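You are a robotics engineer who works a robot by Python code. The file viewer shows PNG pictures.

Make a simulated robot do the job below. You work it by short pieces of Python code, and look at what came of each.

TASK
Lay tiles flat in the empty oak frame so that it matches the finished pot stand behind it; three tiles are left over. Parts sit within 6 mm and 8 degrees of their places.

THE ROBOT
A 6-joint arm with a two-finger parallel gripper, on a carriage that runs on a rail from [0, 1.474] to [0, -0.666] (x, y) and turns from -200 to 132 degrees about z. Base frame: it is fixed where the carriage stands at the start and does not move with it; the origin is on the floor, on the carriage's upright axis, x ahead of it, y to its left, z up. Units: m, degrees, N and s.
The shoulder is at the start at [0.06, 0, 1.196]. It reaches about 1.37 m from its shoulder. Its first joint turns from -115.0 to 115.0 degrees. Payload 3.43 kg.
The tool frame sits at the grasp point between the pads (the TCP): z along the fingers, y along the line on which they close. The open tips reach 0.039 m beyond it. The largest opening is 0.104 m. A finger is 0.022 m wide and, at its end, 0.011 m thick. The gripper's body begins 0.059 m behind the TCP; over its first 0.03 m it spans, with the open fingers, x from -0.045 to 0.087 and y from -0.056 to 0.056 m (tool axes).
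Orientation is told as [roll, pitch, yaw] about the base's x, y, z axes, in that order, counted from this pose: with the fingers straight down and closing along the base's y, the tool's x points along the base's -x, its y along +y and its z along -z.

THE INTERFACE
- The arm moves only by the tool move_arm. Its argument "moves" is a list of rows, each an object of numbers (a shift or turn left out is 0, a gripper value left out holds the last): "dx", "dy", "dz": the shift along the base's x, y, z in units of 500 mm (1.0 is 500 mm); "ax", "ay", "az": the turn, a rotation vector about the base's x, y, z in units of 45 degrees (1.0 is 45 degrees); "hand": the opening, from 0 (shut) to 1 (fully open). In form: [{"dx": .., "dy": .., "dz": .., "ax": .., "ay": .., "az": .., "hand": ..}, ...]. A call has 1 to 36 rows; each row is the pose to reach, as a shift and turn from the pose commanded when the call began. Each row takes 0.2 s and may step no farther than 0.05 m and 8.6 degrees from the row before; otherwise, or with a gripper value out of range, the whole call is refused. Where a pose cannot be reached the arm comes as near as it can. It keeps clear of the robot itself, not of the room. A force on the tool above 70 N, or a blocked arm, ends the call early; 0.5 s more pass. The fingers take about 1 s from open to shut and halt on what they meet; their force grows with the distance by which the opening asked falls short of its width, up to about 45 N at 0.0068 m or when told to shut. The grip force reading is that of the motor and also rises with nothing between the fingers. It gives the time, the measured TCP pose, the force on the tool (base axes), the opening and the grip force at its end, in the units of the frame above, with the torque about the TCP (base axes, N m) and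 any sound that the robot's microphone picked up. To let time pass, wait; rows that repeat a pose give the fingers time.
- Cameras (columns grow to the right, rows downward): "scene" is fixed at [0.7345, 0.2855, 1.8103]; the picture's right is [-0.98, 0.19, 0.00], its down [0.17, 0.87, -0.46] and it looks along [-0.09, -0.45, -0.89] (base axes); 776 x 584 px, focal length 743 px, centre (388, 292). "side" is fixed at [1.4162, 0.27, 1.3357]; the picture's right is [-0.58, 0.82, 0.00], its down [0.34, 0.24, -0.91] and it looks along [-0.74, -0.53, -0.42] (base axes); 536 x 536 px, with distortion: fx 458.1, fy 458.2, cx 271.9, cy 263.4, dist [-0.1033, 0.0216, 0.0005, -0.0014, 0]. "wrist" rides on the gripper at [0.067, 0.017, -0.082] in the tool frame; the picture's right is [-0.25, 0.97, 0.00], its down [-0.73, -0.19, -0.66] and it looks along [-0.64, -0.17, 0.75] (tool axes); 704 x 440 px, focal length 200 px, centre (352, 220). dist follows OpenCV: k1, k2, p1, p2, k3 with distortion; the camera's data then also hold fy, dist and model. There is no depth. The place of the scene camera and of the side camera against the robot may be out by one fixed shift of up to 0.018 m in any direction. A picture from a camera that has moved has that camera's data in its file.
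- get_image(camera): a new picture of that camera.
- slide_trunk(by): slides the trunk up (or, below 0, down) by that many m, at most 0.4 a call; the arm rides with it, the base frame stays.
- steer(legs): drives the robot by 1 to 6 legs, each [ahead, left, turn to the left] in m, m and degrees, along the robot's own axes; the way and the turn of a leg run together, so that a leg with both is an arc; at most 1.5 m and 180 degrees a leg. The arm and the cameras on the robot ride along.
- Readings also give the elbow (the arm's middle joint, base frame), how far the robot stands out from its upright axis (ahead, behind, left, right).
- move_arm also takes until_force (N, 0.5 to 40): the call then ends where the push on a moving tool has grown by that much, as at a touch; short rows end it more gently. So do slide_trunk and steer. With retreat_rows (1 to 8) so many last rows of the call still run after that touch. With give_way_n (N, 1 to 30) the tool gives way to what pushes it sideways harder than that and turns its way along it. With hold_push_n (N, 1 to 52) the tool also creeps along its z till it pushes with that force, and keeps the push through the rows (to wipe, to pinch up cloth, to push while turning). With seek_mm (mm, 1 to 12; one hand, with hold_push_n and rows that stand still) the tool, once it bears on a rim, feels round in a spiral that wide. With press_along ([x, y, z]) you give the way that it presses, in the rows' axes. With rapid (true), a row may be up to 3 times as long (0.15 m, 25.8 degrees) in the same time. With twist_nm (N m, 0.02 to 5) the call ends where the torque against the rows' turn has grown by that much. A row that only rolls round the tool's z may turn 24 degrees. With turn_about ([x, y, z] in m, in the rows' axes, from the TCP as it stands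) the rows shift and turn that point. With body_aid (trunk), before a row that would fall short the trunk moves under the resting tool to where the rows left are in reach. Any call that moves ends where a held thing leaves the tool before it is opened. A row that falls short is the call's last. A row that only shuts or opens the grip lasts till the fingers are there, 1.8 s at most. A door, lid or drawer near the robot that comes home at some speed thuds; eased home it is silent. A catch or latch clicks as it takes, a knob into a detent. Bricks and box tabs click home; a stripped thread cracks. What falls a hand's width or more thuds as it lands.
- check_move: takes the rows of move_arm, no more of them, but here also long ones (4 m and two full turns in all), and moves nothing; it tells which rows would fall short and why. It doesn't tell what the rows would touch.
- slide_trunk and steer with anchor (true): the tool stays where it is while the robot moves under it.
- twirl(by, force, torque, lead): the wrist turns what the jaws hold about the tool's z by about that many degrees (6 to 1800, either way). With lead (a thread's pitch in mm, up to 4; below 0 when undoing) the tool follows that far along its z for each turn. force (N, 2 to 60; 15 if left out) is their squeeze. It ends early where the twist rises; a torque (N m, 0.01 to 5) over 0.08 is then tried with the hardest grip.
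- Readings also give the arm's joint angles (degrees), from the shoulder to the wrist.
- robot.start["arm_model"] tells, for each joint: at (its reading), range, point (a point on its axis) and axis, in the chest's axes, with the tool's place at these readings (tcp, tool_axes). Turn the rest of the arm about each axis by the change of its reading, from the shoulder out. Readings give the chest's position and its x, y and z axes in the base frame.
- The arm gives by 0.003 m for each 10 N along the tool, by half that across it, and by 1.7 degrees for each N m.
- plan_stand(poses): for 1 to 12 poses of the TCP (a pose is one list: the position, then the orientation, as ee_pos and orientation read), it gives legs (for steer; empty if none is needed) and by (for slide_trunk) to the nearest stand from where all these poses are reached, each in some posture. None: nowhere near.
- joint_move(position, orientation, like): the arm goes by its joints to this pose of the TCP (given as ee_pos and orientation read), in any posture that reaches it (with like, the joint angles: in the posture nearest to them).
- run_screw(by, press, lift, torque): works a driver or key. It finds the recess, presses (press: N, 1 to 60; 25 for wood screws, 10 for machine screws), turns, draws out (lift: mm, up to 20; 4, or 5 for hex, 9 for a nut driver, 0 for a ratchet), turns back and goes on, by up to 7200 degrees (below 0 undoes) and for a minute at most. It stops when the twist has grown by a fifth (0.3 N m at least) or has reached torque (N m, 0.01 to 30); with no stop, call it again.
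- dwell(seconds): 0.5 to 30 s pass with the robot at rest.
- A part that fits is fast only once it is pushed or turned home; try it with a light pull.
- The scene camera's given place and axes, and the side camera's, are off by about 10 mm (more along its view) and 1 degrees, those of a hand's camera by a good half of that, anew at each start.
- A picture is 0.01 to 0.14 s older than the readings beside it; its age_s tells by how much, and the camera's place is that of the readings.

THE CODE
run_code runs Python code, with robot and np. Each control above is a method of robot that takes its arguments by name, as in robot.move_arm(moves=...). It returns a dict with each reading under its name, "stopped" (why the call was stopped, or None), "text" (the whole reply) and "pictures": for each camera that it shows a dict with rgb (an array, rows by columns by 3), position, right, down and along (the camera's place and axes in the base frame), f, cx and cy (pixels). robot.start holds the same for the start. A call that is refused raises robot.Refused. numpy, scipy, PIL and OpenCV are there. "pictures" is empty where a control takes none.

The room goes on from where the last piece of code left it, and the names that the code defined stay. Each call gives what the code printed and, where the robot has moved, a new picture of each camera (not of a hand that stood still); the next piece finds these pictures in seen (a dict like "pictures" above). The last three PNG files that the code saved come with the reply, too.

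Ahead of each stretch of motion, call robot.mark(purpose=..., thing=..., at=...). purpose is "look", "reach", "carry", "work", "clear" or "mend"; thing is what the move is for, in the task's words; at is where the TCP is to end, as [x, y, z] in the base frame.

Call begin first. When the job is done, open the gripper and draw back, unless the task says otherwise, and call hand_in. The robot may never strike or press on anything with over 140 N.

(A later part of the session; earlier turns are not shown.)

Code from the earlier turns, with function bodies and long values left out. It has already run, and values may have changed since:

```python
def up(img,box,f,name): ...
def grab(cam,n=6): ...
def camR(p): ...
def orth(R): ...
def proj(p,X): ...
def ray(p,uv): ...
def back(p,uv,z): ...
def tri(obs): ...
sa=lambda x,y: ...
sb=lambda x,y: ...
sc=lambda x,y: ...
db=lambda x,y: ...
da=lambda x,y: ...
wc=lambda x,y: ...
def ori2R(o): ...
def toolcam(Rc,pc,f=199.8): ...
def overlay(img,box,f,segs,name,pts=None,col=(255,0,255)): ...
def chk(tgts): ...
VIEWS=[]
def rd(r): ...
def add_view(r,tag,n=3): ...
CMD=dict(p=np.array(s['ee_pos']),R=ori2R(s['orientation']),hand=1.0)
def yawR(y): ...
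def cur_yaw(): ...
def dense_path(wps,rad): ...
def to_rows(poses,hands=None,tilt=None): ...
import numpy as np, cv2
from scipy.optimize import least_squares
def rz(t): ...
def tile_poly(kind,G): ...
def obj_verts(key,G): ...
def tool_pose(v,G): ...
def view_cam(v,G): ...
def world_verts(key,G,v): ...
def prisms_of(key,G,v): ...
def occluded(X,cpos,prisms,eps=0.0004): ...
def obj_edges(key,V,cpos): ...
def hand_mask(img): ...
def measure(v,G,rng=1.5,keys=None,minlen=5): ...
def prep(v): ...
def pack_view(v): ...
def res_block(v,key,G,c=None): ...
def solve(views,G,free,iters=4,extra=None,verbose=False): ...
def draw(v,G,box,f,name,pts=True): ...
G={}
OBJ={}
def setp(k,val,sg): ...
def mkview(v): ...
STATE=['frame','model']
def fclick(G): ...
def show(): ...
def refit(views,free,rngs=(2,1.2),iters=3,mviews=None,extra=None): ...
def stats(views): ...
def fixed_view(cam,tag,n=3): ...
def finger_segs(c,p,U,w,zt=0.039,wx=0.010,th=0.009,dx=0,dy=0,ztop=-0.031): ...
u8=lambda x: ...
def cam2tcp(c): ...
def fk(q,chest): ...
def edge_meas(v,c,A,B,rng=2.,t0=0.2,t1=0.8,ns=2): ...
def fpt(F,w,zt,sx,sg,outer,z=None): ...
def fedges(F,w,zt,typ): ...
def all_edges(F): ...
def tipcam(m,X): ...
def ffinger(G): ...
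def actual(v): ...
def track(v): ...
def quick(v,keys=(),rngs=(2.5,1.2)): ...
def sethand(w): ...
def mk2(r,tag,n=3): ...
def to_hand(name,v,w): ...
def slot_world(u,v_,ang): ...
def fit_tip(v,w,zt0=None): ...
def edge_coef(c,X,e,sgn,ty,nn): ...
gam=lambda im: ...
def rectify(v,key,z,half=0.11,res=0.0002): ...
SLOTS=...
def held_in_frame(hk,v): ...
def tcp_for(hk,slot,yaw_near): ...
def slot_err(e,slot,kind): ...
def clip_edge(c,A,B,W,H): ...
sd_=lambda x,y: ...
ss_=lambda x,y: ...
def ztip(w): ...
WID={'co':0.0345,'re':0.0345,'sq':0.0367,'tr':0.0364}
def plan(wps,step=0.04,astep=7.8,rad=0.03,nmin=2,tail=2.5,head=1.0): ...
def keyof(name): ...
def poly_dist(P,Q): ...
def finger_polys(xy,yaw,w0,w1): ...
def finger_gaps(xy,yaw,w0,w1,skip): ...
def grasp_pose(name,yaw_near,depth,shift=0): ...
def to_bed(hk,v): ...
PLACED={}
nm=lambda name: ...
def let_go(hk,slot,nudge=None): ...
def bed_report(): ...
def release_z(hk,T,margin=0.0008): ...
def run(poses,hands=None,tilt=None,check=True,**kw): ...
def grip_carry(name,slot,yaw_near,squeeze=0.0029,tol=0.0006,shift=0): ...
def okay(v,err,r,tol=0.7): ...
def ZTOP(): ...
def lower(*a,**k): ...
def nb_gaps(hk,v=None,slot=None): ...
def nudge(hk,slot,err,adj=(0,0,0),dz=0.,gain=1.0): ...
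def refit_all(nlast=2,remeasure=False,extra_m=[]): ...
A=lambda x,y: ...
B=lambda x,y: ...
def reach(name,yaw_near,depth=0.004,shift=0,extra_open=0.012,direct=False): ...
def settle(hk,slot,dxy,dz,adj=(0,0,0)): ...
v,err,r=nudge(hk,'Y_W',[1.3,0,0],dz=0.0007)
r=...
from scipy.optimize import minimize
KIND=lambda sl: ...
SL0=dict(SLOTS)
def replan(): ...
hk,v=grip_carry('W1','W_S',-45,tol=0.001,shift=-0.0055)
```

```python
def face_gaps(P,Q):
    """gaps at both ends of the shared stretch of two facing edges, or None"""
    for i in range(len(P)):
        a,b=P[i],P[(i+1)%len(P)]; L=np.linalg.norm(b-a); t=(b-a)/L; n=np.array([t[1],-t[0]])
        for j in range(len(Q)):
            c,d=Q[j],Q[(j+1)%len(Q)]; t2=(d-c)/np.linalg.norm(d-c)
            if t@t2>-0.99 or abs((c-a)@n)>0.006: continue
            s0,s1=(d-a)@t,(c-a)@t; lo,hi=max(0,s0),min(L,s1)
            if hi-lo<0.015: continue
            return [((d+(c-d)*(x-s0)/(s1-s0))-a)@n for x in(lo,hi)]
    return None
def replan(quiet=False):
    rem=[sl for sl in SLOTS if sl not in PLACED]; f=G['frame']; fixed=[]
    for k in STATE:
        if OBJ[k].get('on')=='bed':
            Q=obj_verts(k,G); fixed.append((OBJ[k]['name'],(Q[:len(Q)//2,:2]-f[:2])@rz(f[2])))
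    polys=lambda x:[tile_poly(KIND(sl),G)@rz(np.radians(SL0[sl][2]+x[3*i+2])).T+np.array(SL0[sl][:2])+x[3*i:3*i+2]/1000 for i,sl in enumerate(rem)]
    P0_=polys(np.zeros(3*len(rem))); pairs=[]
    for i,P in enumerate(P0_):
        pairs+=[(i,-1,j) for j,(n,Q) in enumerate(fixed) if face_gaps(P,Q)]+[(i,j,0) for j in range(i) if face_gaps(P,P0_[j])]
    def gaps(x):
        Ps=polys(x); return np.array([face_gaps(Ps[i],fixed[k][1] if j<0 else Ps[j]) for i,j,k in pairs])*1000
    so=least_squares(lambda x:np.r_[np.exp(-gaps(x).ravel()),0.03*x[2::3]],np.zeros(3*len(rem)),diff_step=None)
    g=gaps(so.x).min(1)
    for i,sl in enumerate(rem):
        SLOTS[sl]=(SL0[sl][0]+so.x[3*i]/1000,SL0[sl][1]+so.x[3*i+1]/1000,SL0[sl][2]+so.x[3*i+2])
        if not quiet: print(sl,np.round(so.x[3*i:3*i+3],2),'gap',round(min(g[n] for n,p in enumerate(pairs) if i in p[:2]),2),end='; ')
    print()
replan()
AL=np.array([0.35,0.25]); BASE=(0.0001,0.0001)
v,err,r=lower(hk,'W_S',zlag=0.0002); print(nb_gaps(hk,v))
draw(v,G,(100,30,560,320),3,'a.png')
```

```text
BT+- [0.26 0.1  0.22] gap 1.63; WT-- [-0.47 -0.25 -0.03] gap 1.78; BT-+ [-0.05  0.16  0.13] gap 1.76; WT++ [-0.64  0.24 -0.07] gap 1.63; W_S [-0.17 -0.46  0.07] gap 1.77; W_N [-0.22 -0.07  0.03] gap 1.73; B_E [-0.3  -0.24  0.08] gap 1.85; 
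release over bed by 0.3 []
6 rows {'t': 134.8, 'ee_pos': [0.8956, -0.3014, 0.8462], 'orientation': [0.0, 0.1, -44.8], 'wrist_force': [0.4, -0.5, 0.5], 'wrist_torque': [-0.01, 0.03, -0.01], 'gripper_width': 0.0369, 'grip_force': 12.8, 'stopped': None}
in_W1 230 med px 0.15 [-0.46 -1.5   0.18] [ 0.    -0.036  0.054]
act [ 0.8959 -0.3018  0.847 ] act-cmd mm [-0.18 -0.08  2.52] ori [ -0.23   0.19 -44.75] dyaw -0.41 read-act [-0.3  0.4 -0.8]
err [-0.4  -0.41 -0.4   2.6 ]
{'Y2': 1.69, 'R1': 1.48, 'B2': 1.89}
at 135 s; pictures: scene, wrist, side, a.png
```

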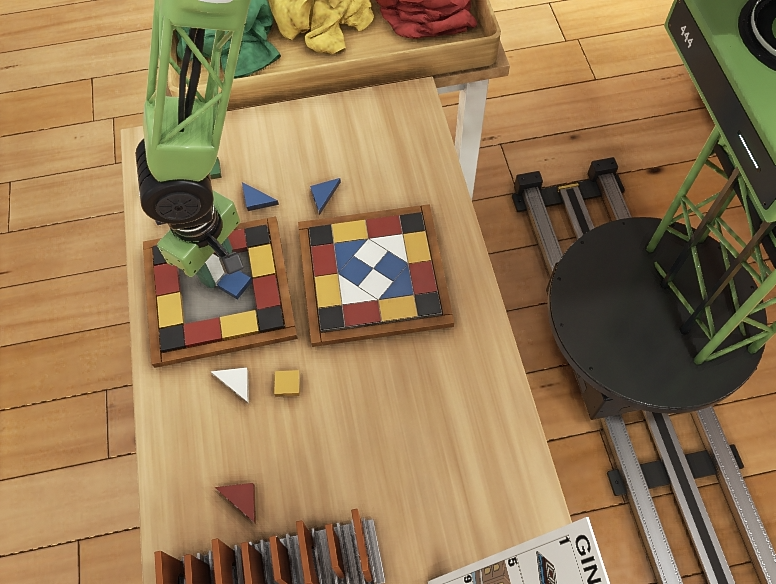

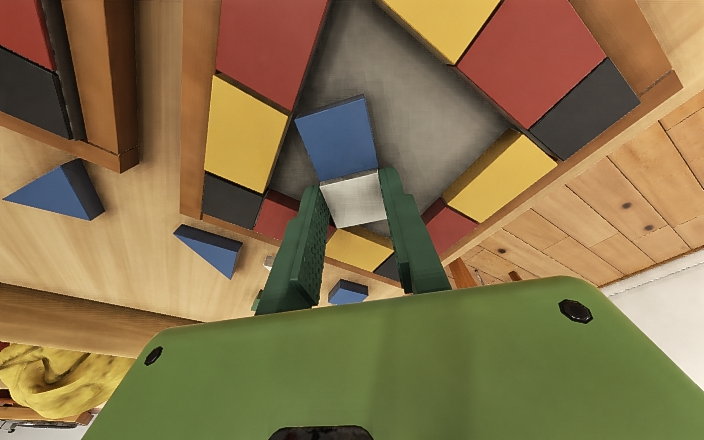

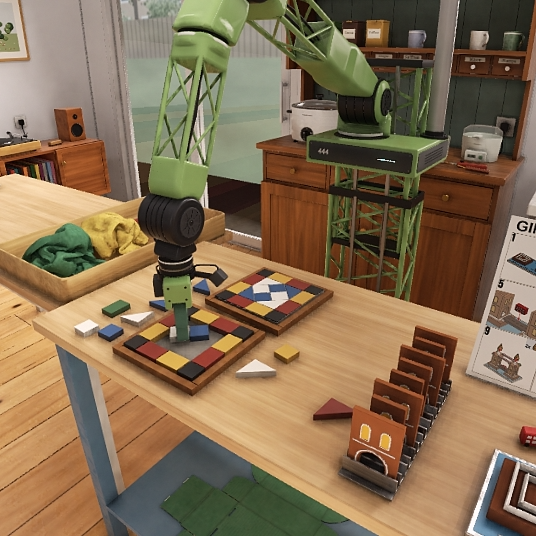

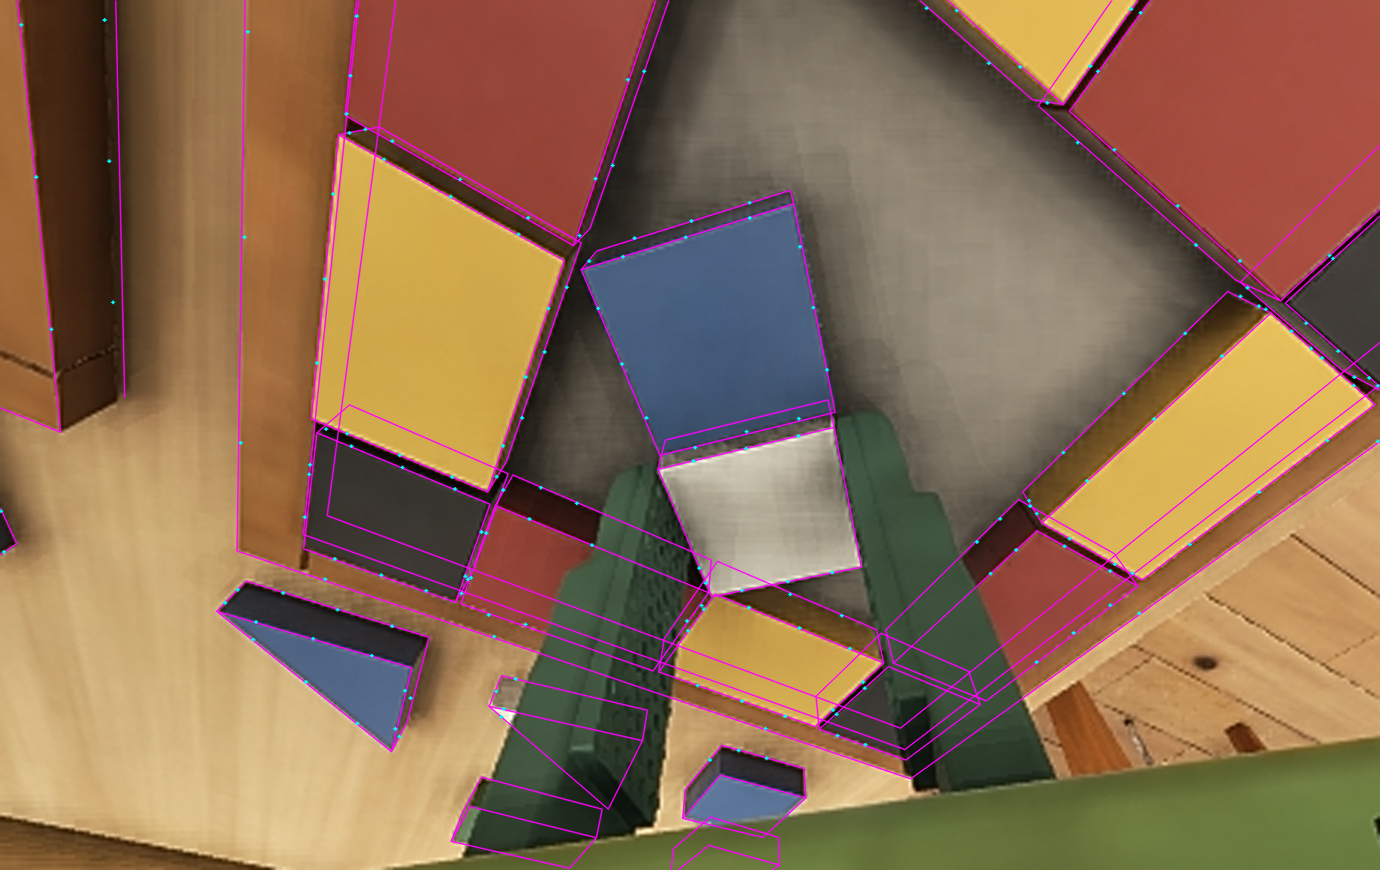

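```python
def settle(hk,slot,dxy,dz,adj=(0,0,0),dyaw=0):
    kind=OBJ[hk]['kind']; sl=np.array(SLOTS[slot])+adj; zr=VIEWS[-1].get('zr',0); c=np.r_[CMD['p'],cur_yaw()]
    P=np.array([c+[dxy[0],dxy[1],dz*0.4,dyaw],c+[dxy[0],dxy[1],dz,dyaw]])
    r=run(P,until_force=3.5); v=mk2(r,'settle_'+OBJ[hk]['name']); quick(v,[],rngs=(2,1.2)); print(rd(r)); track(v); v['zr']=zr
    if r['stopped']: CMD['p'][2]=actual(v)[0][2]
    e=slot_err(held_in_frame(hk,v),sl,kind); print('err',e); return v,e,r
v,err,r=settle(hk,'W_S',(0.0004,0.0004),-0.0021,dyaw=0.3)
if okay(v,err,r,0.65):
    r=let_go(hk,'W_S'); print(rd(r))
    OFF=np.array([0.0002,0.0,0.0008])
    v=reach('W2',0,depth=0.0042,shift=-0.0055)
draw(v,G,(0,0,704,330),2,'a.png')
```

```text
{'t': 135.6, 'ee_pos': [0.8949, -0.3024, 0.8451], 'orientation': [-0.2, 0.1, -44.3], 'wrist_force': [-0.6, -0.9, 1.6], 'wrist_torque': [0.04, 0.02, 0.03], 'gripper_width': 0.0369, 'grip_force': 13.2, 'stopped': None}
act [ 0.8958 -0.3018  0.845 ] act-cmd mm [-0.65 -0.44  2.63] ori [ -0.24   0.19 -44.24] dyaw -0.19 read-act [-0.9 -0.6  0.1]
err [-0.43 -0.32  0.11  0.61]
{'t': 136.1, 'ee_pos': [0.895, -0.3023, 0.8451], 'orientation': [-0.2, 0.0, -44.3], 'wrist_force': [1.8, 0.0, 0.2], 'wrist_torque': [-0.01, -0.01, -0.01], 'gripper_width': 0.0402, 'grip_force': 0.0, 'stopped': None}
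grasp [ 0.985  -0.4935  0.8341 -1.7083] finger gaps [('B1', 0.0)]
Traceback (most recent call last):
  File "code64", line 12, in <module>
    v=reach('W2',0,depth=0.0042,shift=-0.0055)
  File "code50", line 8, in reach
    assert all(g[1]>2 for g in gaps)
           ~~~^^^^^^^^^^^^^^^^^^^^^^
AssertionError
at 136 s; pictures: scene, wrist, side
```

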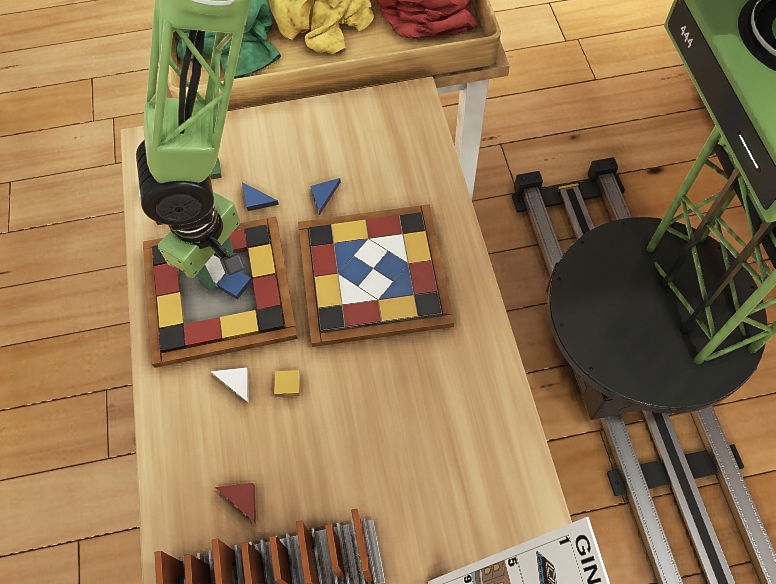

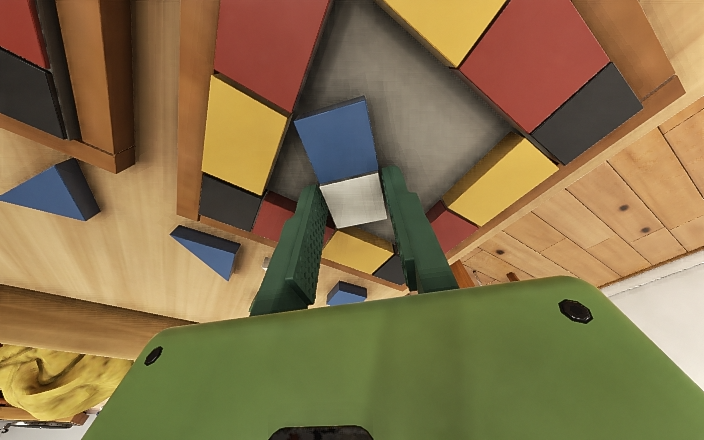

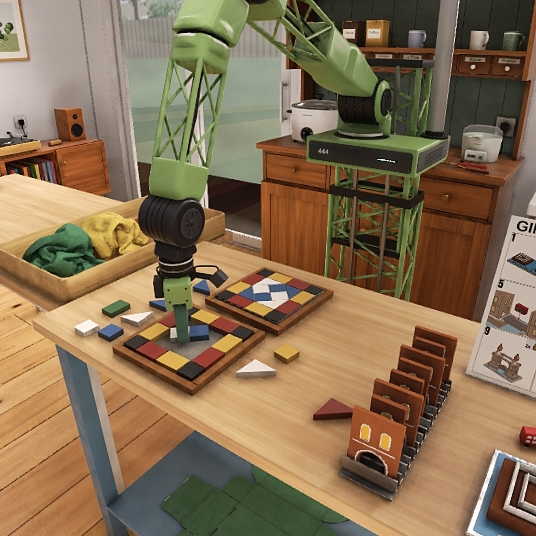

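```python
tg=slot_world(*SLOTS['W_N']); yw=-134.56; xy=tg[:2]+rz(np.radians(yw))@np.array([0.0058,0]); print(finger_gaps(xy,yw,0.0367,0.0407,None))
v=reach('W2',-90,depth=0.0042,shift=0.0058)
draw(v,G,(0,0,704,330),2,'a.png')
```

```text
[('W1b52', np.float64(3.9), np.float64(0.8218)), ('Y4b40', np.float64(2.3), np.float64(0.8218)), ('B2b42', np.float64(3.0), np.float64(0.8218))]
grasp [  0.9903  -0.4994   0.8341 -91.7083] finger gaps []
11 rows {'t': 138.8, 'ee_pos': [0.9895, -0.4984, 0.8366], 'orientation': [-0.2, 0.3, -91.9], 'wrist_force': [0.9, 0.3, 0.5], 'wrist_torque': [-0.02, 0.01, -0.02], 'gripper_width': 0.0481, 'grip_force': 0.1, 'stopped': None}
at_W2 73 med px 0.15 [-1.34 -0.5  -0.59] [-0.014 -0.042 -0.021]
act [ 0.9894 -0.4995  0.8354] act-cmd mm [-0.73 -0.1   2.09] ori [ -0.23   0.31 -91.83] dyaw -0.13 read-act [0.1 1.1 1.2]
tile in hand frame [ -5.8    1.01 -23.64] depth when shut 2.91
at 139 s; pictures: scene, wrist, side, a.png
```

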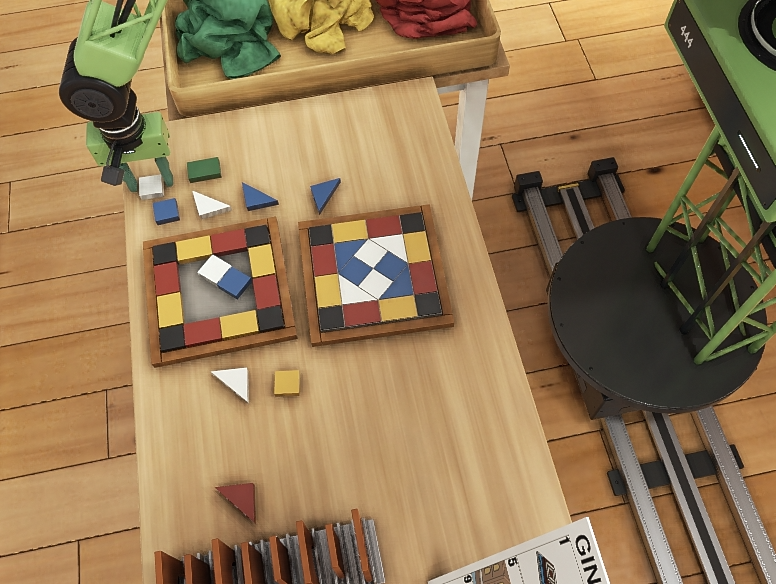

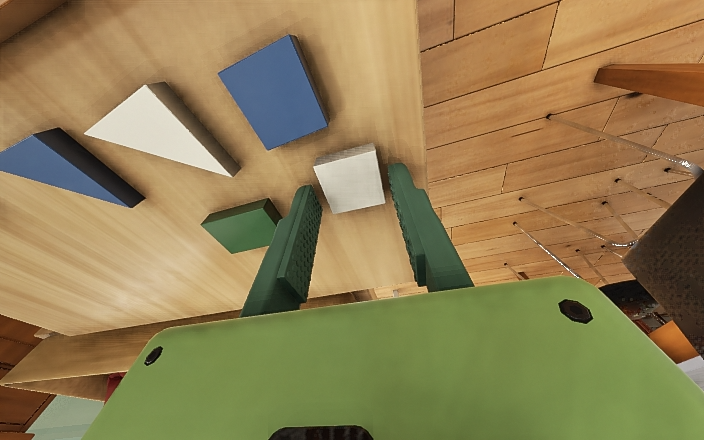

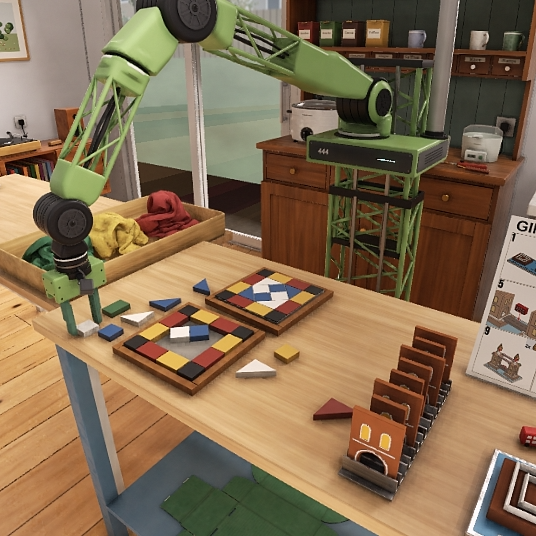

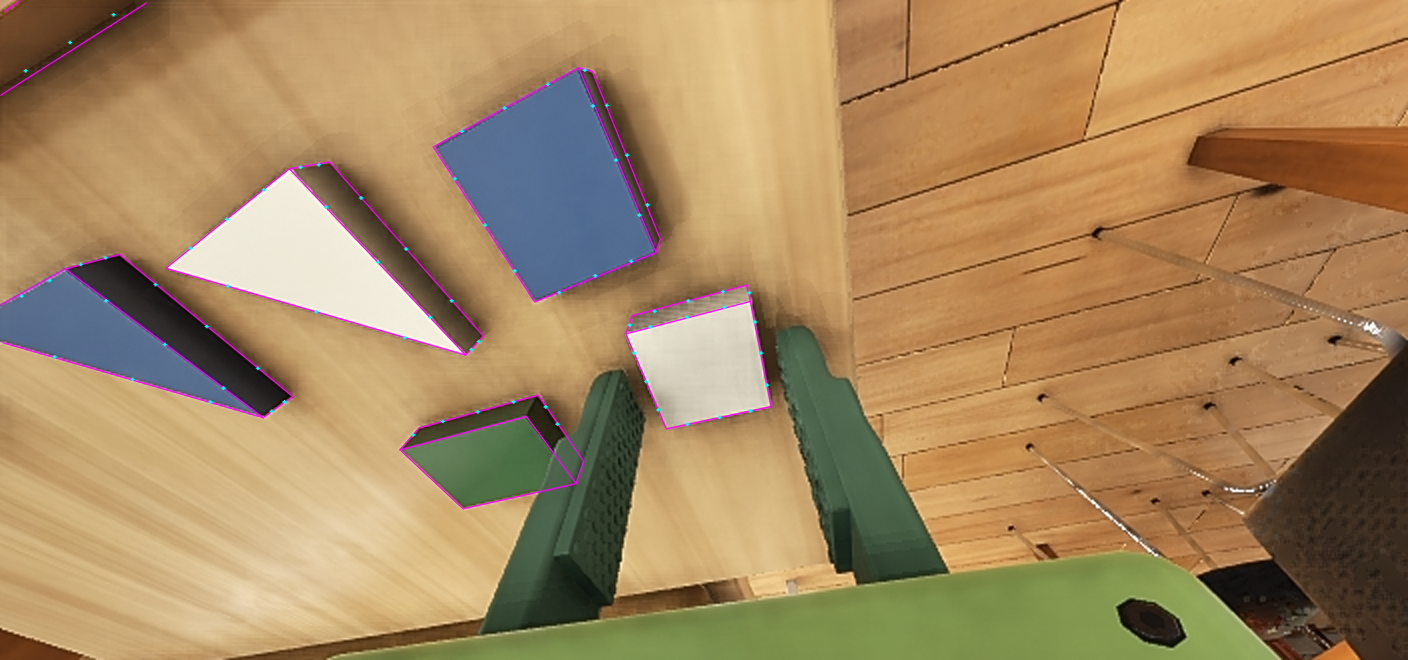

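```python
OFF=np.array([-0.0002,0.0,0.0015])
hk,v=grip_carry('W2','W_N',-135,shift=0.0058)
replan(); print(slot_err(held_in_frame(hk,v),SLOTS['W_N'],'sq'),nb_gaps(hk,v),nb_gaps(hk,slot=SLOTS['W_N'])); draw(v,G,(100,30,560,320),3,'a.png')
```

```text
correction [ 0.92  0.1  -1.29]
grip 0.0366 16.5 [0.4, 0.3, -0.6]
12 rows {'t': 142.4, 'ee_pos': [0.8978, -0.2547, 0.8609], 'orientation': [-0.2, 0.3, -134.5], 'wrist_force': [0.4, 0.3, -0.1], 'wrist_torque': [-0.03, 0.01, 0.02], 'gripper_width': 0.0366, 'grip_force': 16.2, 'stopped': None}
hov_W2 244 med px 0.14 [-0.18 -0.44  0.48] [ 0.042 -0.027 -0.011]
act [ 0.8977 -0.2554  0.861 ] act-cmd mm [0.73 0.2  2.35] ori [-1.3000e-01  3.0000e-01 -1.3448e+02] dyaw 0.08 read-act [ 0.1  0.7 -0.1]
in hand [ -6.06   0.11 -21.5 ] [ 8.985e+01 -2.000e-02 -2.600e-01] err [ 1.31  0.44 -0.08 17.77]
  K++ K2 [-0.37  0.28  0.27];  K-+ K3 [ 0.32 -0.04  0.04];  R_N R2 [ 0.5   0.07 -0.09];  R_E R3 [ 0.1  -0.24  0.33];  R_W R4 [-0.03  1.65  0.16];  K+- K4 [-0.11 -0.41 -0.22];  Y_E Y3 [-0.81 -0.14 -0.01];  Y_N Y4 [ 1.    0.16 -0.09];  B_W B2 [ 0.08 -0.25  0.03];  K-- K1 [ 0.7  -0.44 -0.29];  R_S R1 [ 0.04 -0.3   0.15];  Y_S Y2 [-0.29  0.15  0.13];  Y_W Y1 [-0.61  0.06  0.15];  W_S W1 [-0.23 -0.38  0.15];
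BT+- [0.31 0.07 0.27] gap 1.6; WT-- [-0.61 -0.36 -0.12] gap 1.56; BT-+ [-0.04  0.12  0.11] gap 1.75; WT++ [-0.67  0.15 -0.16] gap 1.63; W_N [-0.21 -0.11  0.01] gap 1.68; B_E [-0.47 -0.46  0.1 ] gap 1.85; 
[ 1.3   0.49 -0.06 17.77] {'W1': 3.82, 'R2': 1.97, 'Y4': 2.16, 'B2': 2.98} {'W1': 2.57, 'R2': 2.91, 'Y4': 2.49, 'B2': 1.72}
at 142 s; pictures: scene, wrist, side, a.png
```

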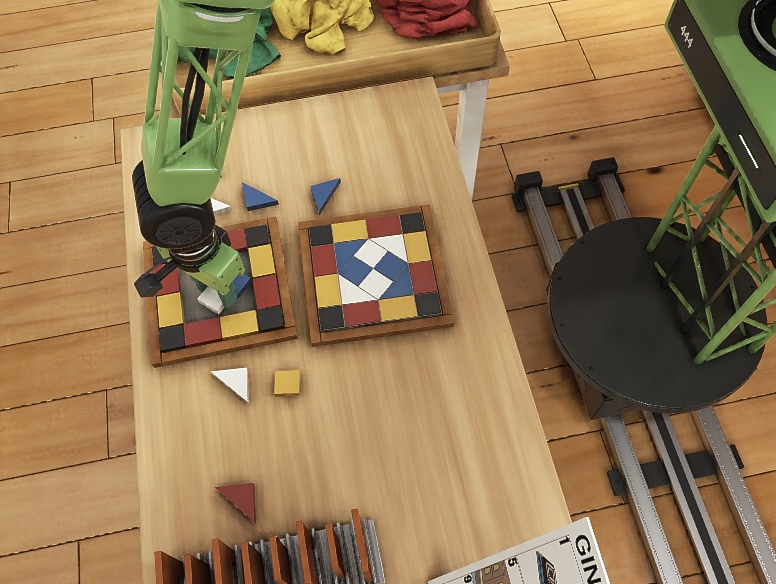

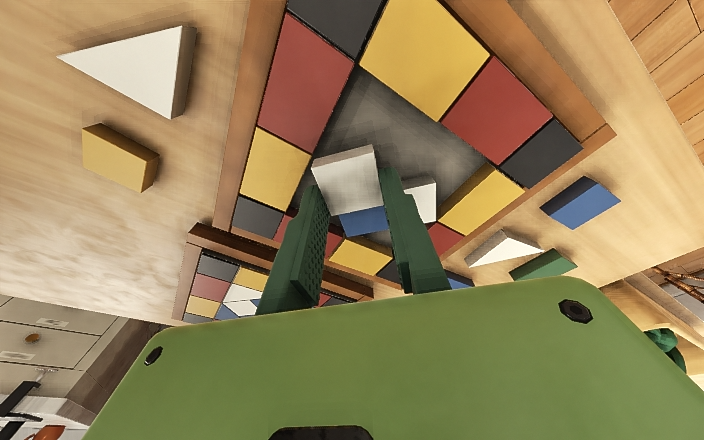

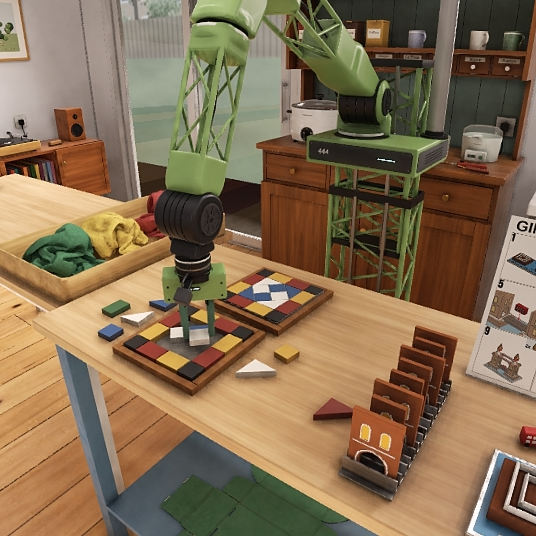

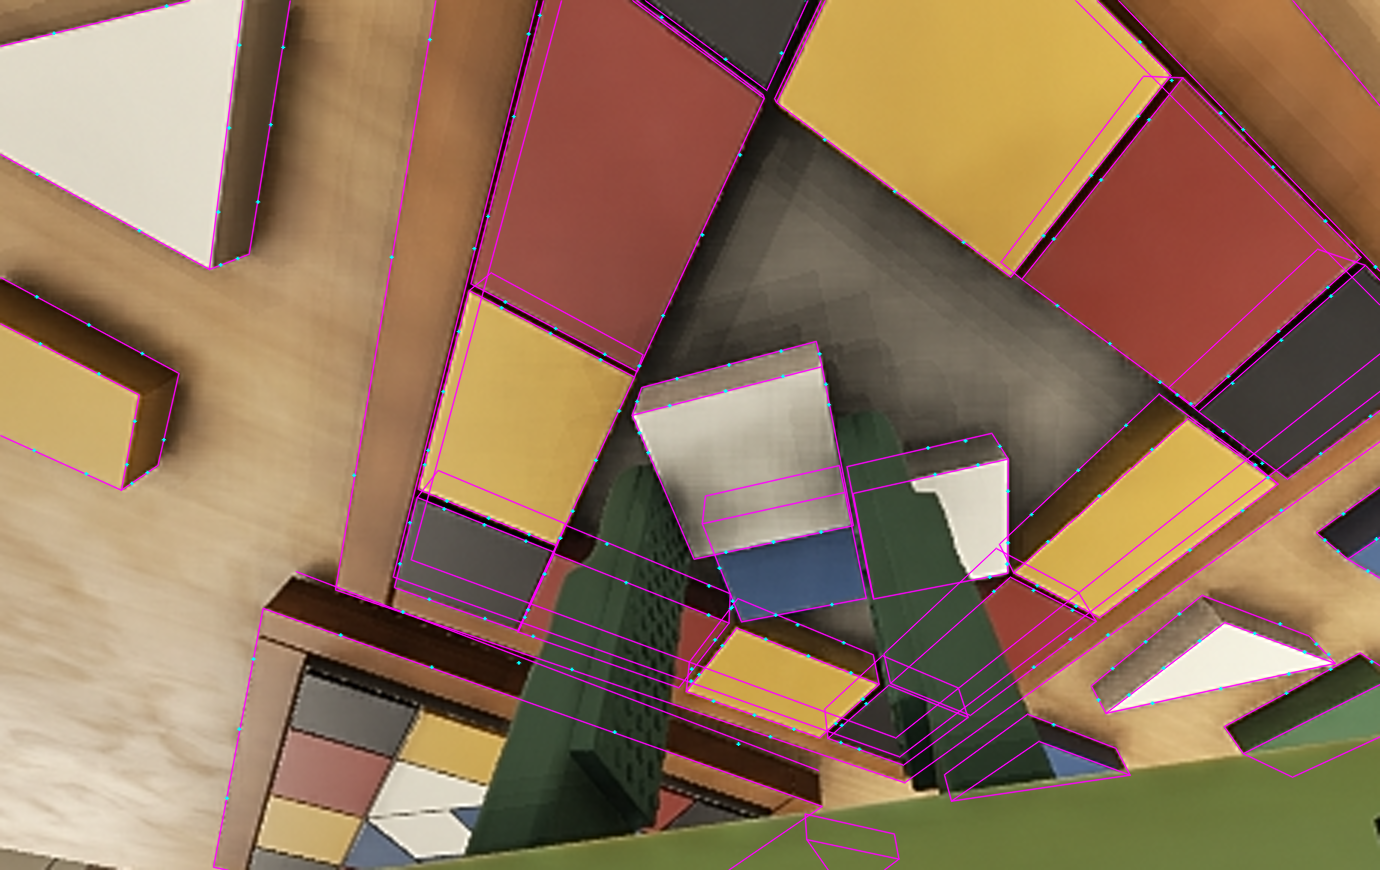

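```python
AL=np.array([0.5,0.3])
v,err,r=lower(hk,'W_N',zlag=0.0019); print(nb_gaps(hk,v))
if okay(v,err,r,0.6):
    r=let_go(hk,'W_N'); print(rd(r))
    OFF=np.array([0.0,0.0,0.002])
    v=reach('B1',-86,depth=0.003)
draw(v,G,(0,0,704,330),2,'a.png')
```

```text
release over bed by 0.3 []
STOPPED stopped in row 6: the force on the tool changed by as much as was aske
6 rows {'t': 144.3, 'ee_pos': [0.8963, -0.2559, 0.8449], 'orientation': [-0.2, 0.3, -134.5], 'wrist_force': [0.4, 0.3, 0.7], 'wrist_torque': [-0.01, 0.04, -0.04], 'gripper_width': 0.0366, 'grip_force': 16.2, 'stopped': "stopped in row 6: the force on the tool changed by as much as was asked; the commanded pose now lies on the row's line, as far along as the tool got"}
in_W2 230 med px 0.15 [-0.22 -1.27 -0.27] [ 0.033  0.006 -0.14 ]
act [ 0.8959 -0.2555  0.844 ] act-cmd mm [-0.13  0.43 -0.92] ori [  -0.16    0.29 -134.42] dyaw 0.1 read-act [ 0.4 -0.4  0.9]
err [-0.55  0.42 -0.    0.7 ]
{'W1': 2.86, 'R2': 2.99, 'Y4': 2.04, 'B2': 1.64}
{'t': 144.9, 'ee_pos': [0.8963, -0.2559, 0.8448], 'orientation': [-0.2, 0.3, -134.5], 'wrist_force': [0.4, 0.4, -0.6], 'wrist_torque': [-0.03, 0.03, 0.0], 'gripper_width': 0.0398, 'grip_force': 0.1, 'stopped': None}
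grasp [  0.9698  -0.4394   0.8353 -86.4862] finger gaps []
11 rows {'t': 147.5, 'ee_pos': [0.9715, -0.4406, 0.8323], 'orientation': [-0.2, 0.2, -86.7], 'wrist_force': [0.9, 0.0, 0.4], 'wrist_torque': [-0.02, 0.04, 0.02], 'gripper_width': 0.0494, 'grip_force': 0.0, 'stopped': None}
at_B1 101 med px 0.15 [-1.91 -0.59 -0.21] [-0.037  0.072 -0.029]
act [ 0.9717 -0.44    0.8326] act-cmd mm [ 1.88 -0.5  -0.72] ori [ -0.23   0.28 -86.73] dyaw -0.24 read-act [-0.2 -0.6 -0.3]
tile in hand frame [ -0.51  -1.76 -20.81] depth when shut 5.72
at 147 s; pictures: scene, wrist, side, a.png
```

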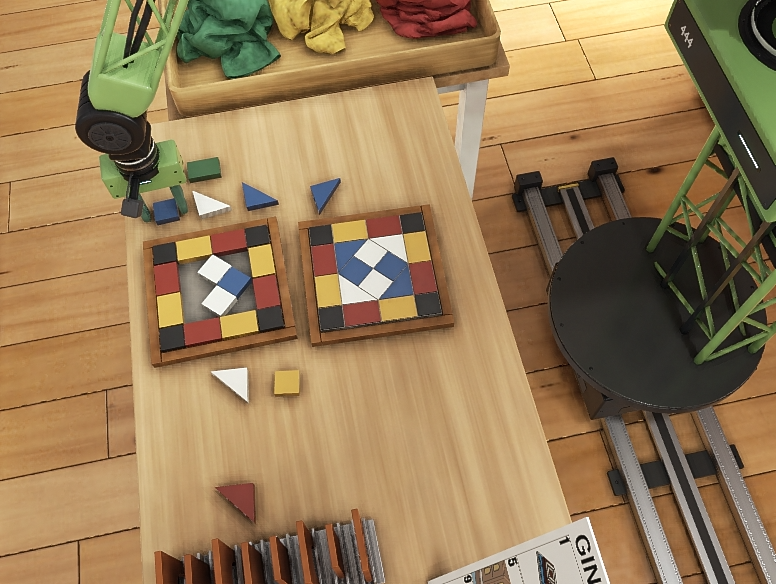

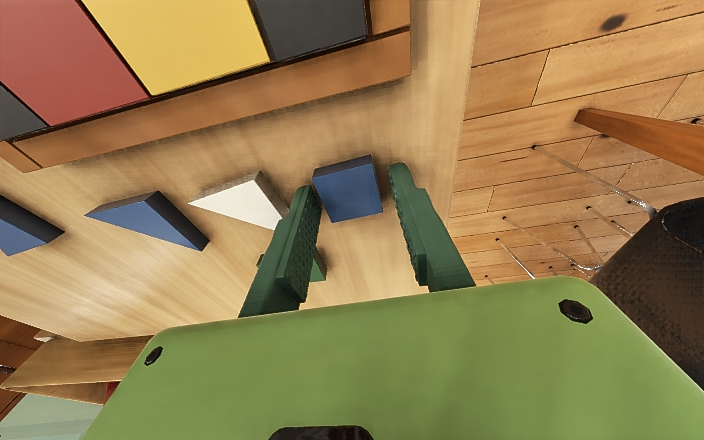

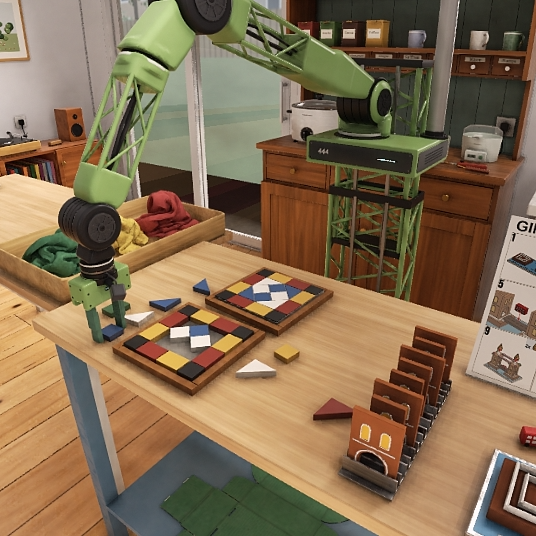

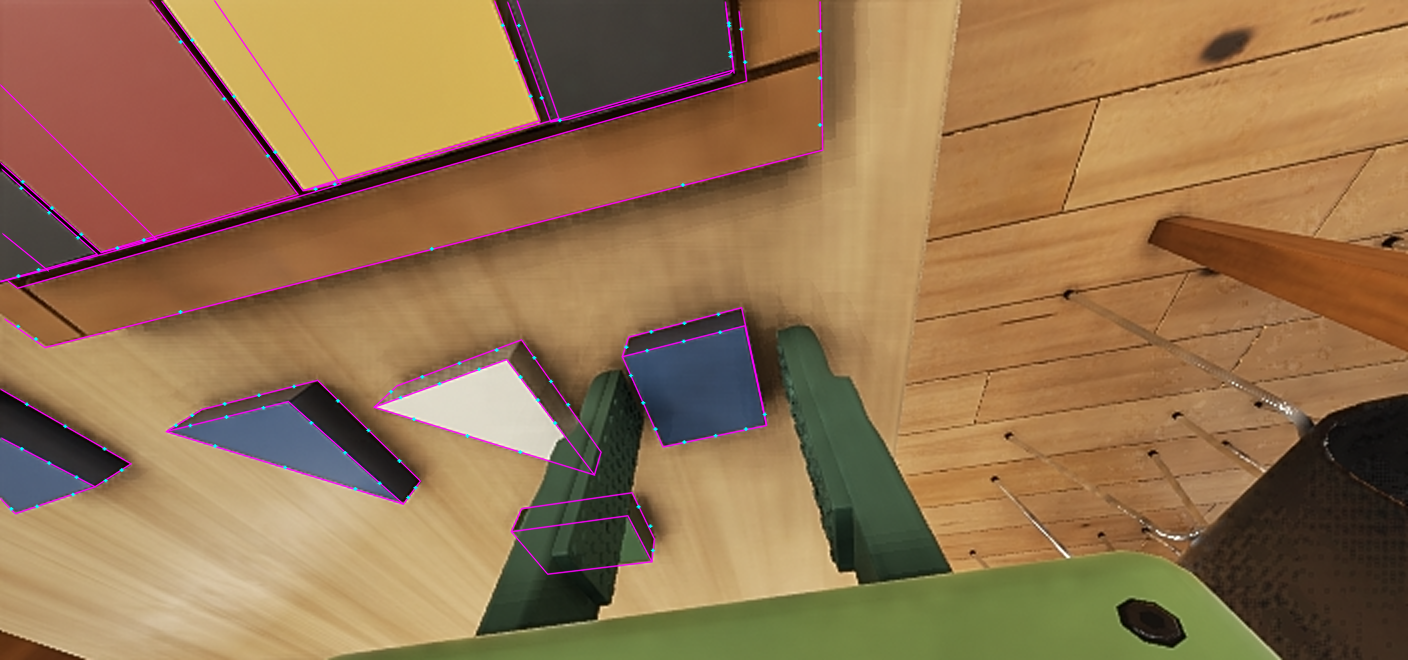

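```python
OFF=np.array([0.0001,0.0,0.0]); VIEWS[-1]['depth']=0.0024
replan()
hk,v=grip_carry('B1','B_E',-45)
replan(); print(slot_err(held_in_frame(hk,v),SLOTS['B_E'],'sq'),nb_gaps(hk,v),nb_gaps(hk,slot=SLOTS['B_E'])); draw(v,G,(100,30,560,320),3,'a.png')
```

```text
BT+- [0.28 0.18 0.41] gap 1.61; WT-- [-0.61 -0.36 -0.12] gap 1.56; BT-+ [-0.28  0.26  0.31] gap 1.46; WT++ [-0.7   0.13 -0.14] gap 1.67; B_E [-0.77 -0.18  0.13] gap 1.97; 
correction [-1.88  0.5   3.32]
grip 0.0367 16.6 [-0.7, 0.6, -0.1]
10 rows {'t': 150.6, 'ee_pos': [0.9277, -0.2785, 0.8616], 'orientation': [0.1, 0.4, -44.9], 'wrist_force': [-0.2, -0.1, -0.5], 'wrist_torque': [-0.01, 0.02, -0.02], 'gripper_width': 0.0367, 'grip_force': 16.7, 'stopped': None}
hov_B1 243 med px 0.16 [ 0.69 -0.37 -0.07] [-0.089 -0.074 -0.004]
act [ 0.9274 -0.2793  0.8608] act-cmd mm [-0.05 -0.87 -1.1 ] ori [  0.07   0.4  -44.85] dyaw -0.41 read-act [0.3 0.8 0.8]
in hand [ -0.23   0.27 -22.79] [90.09  0.12  0.56] err [-0.34 -0.31 -0.32 16.28]
  K++ K2 [-0.34  0.29  0.28];  K-+ K3 [ 0.32 -0.04  0.04];  R_N R2 [ 0.5   0.08 -0.1 ];  R_E R3 [ 0.1  -0.25  0.35];  R_W R4 [-0.04  1.65  0.17];  K+- K4 [-0.09 -0.43 -0.24];  Y_E Y3 [-0.81 -0.14  0.02];  Y_N Y4 [ 0.98  0.15 -0.08];  B_W B2 [ 0.07 -0.26  0.04];  K-- K1 [ 0.68 -0.41 -0.38];  R_S R1 [ 0.   -0.3   0.11];  Y_S Y2 [-0.31  0.12  0.23];  Y_W Y1 [-0.6   0.06  0.14];  W_S W1 [-0.25 -0.29  0.06];  W_N W2 [-0.96  0.29  0.1 ];
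BT+- [0.24 0.19 0.45] gap 1.67; WT-- [-0.59 -0.34 -0.13] gap 1.61; BT-+ [-0.38  0.29  0.37] gap 1.37; WT++ [-0.82  0.08  0.  ] gap 1.76; B_E [-0.86 -0.1   0.16] gap 1.92; 
[-0.24 -0.39 -0.35 16.28] {'W1': 1.47, 'W2': 2.04, 'Y3': 2.73, 'B2': 0.92, 'R3': 3.4} {'W1': 1.96, 'W2': 2.22, 'Y3': 2.3, 'B2': 1.21, 'R3': 3.07}
at 151 s; pictures: scene, wrist, side, a.png
```

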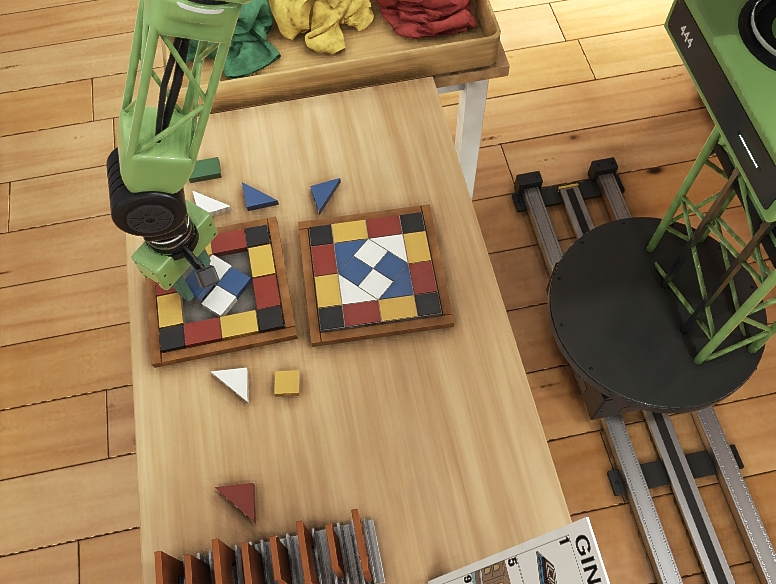

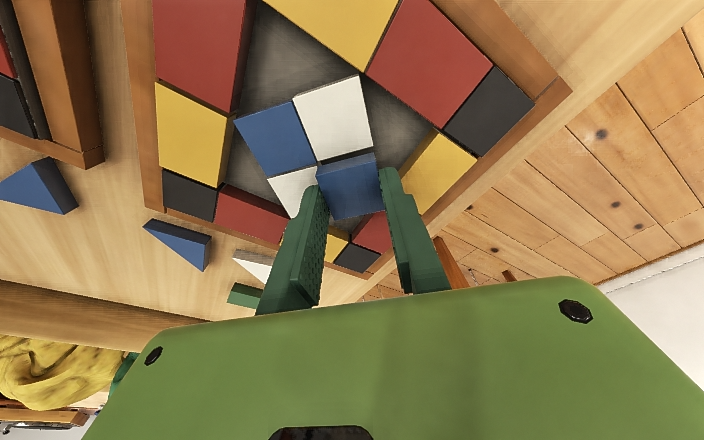

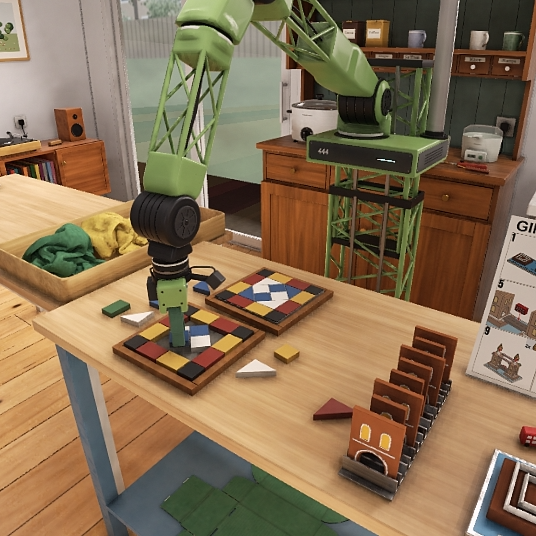

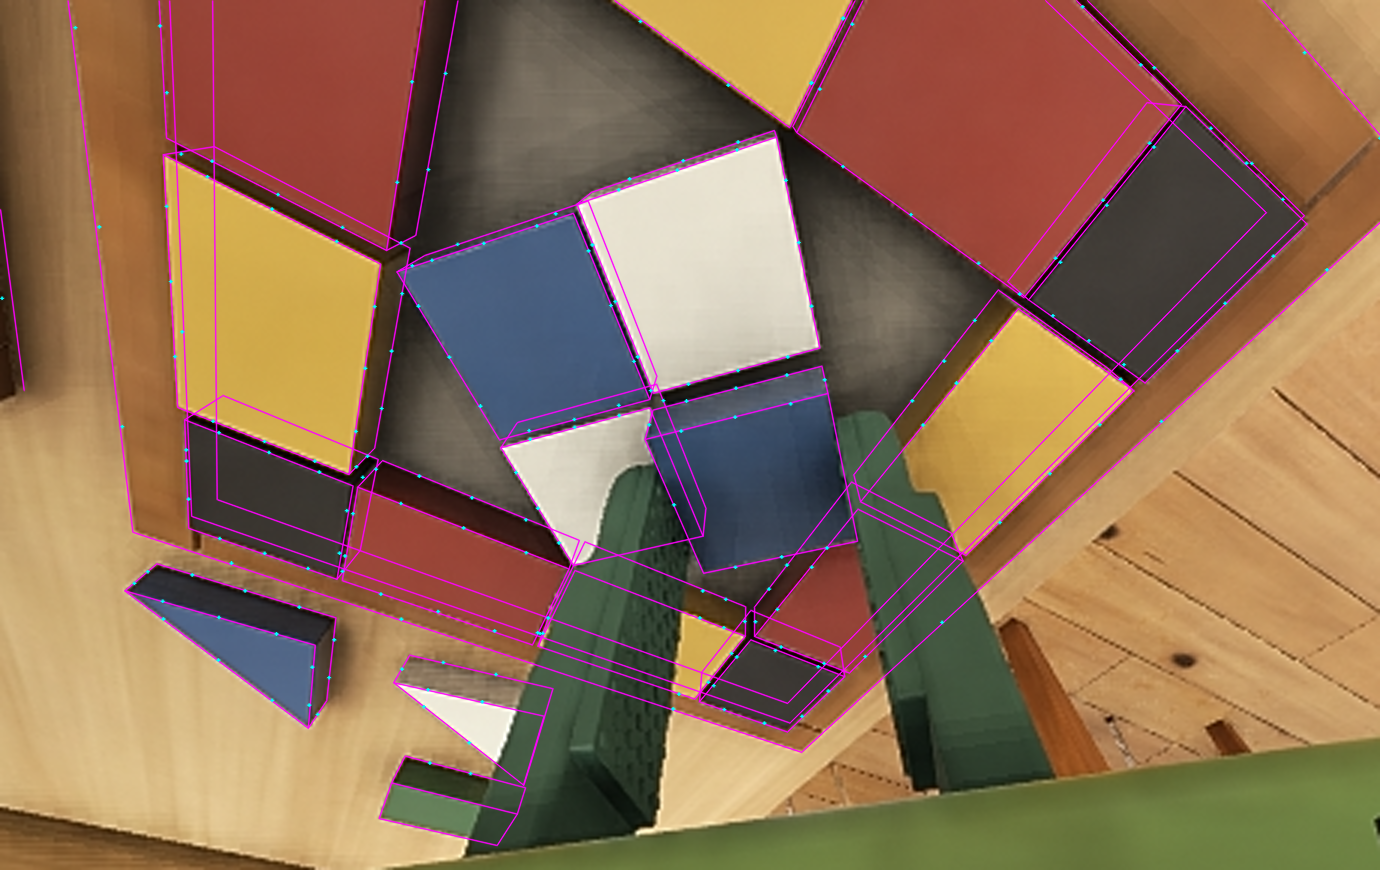

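```python
release_z.__defaults__=(0.0014,)
def let_go(hk,slot,opening=0.0035):
    name=OBJ[hk]['name']; w=WID[OBJ[hk]['kind']]; v=VIEWS[-1]
    bk=to_bed(hk,v); PLACED[slot]=name
    robot.mark(purpose='clear',thing=nm(name),at=[float(x) for x in CMD['p']])
    return sethand(w+opening)
def tip_clear(v,w): return round((actual(v)[0][2]-ztip(w)-ZTOP())*1000,2)
v,err,r=lower(hk,'B_E',adj=(0.0002,0,0),zlag=-0.0003); print(nb_gaps(hk,v),'tips over tiles',tip_clear(v,0.0367))
draw(v,G,(100,30,560,320),3,'a.png')
```

```text
release over bed by 5.57 [('W1b52', -11.4), ('Y3b38', -2.2)]
5 rows {'t': 152.0, 'ee_pos': [0.9267, -0.2801, 0.8506], 'orientation': [0.2, 0.3, -44.4], 'wrist_force': [0.9, 0.0, 1.0], 'wrist_torque': [-0.02, -0.02, 0.0], 'gripper_width': 0.0367, 'grip_force': 16.6, 'stopped': None}
in_B1 243 med px 0.16 [ 1.24 -0.35  0.57] [ 0.068  0.122 -0.037]
act [ 0.9275 -0.2797  0.8499] act-cmd mm [-0.21 -1.13 -0.5 ] ori [  0.09   0.33 -44.31] dyaw -0.04 read-act [-0.8 -0.4  0.7]
err [-0.31 -0.82  0.2   5.37]
{'W1': 1.29, 'W2': 2.46, 'Y3': 2.76, 'B2': 1.49, 'R3': 3.26} tips over tiles 1.63
at 152 s; pictures: scene, wrist, side, a.png
```

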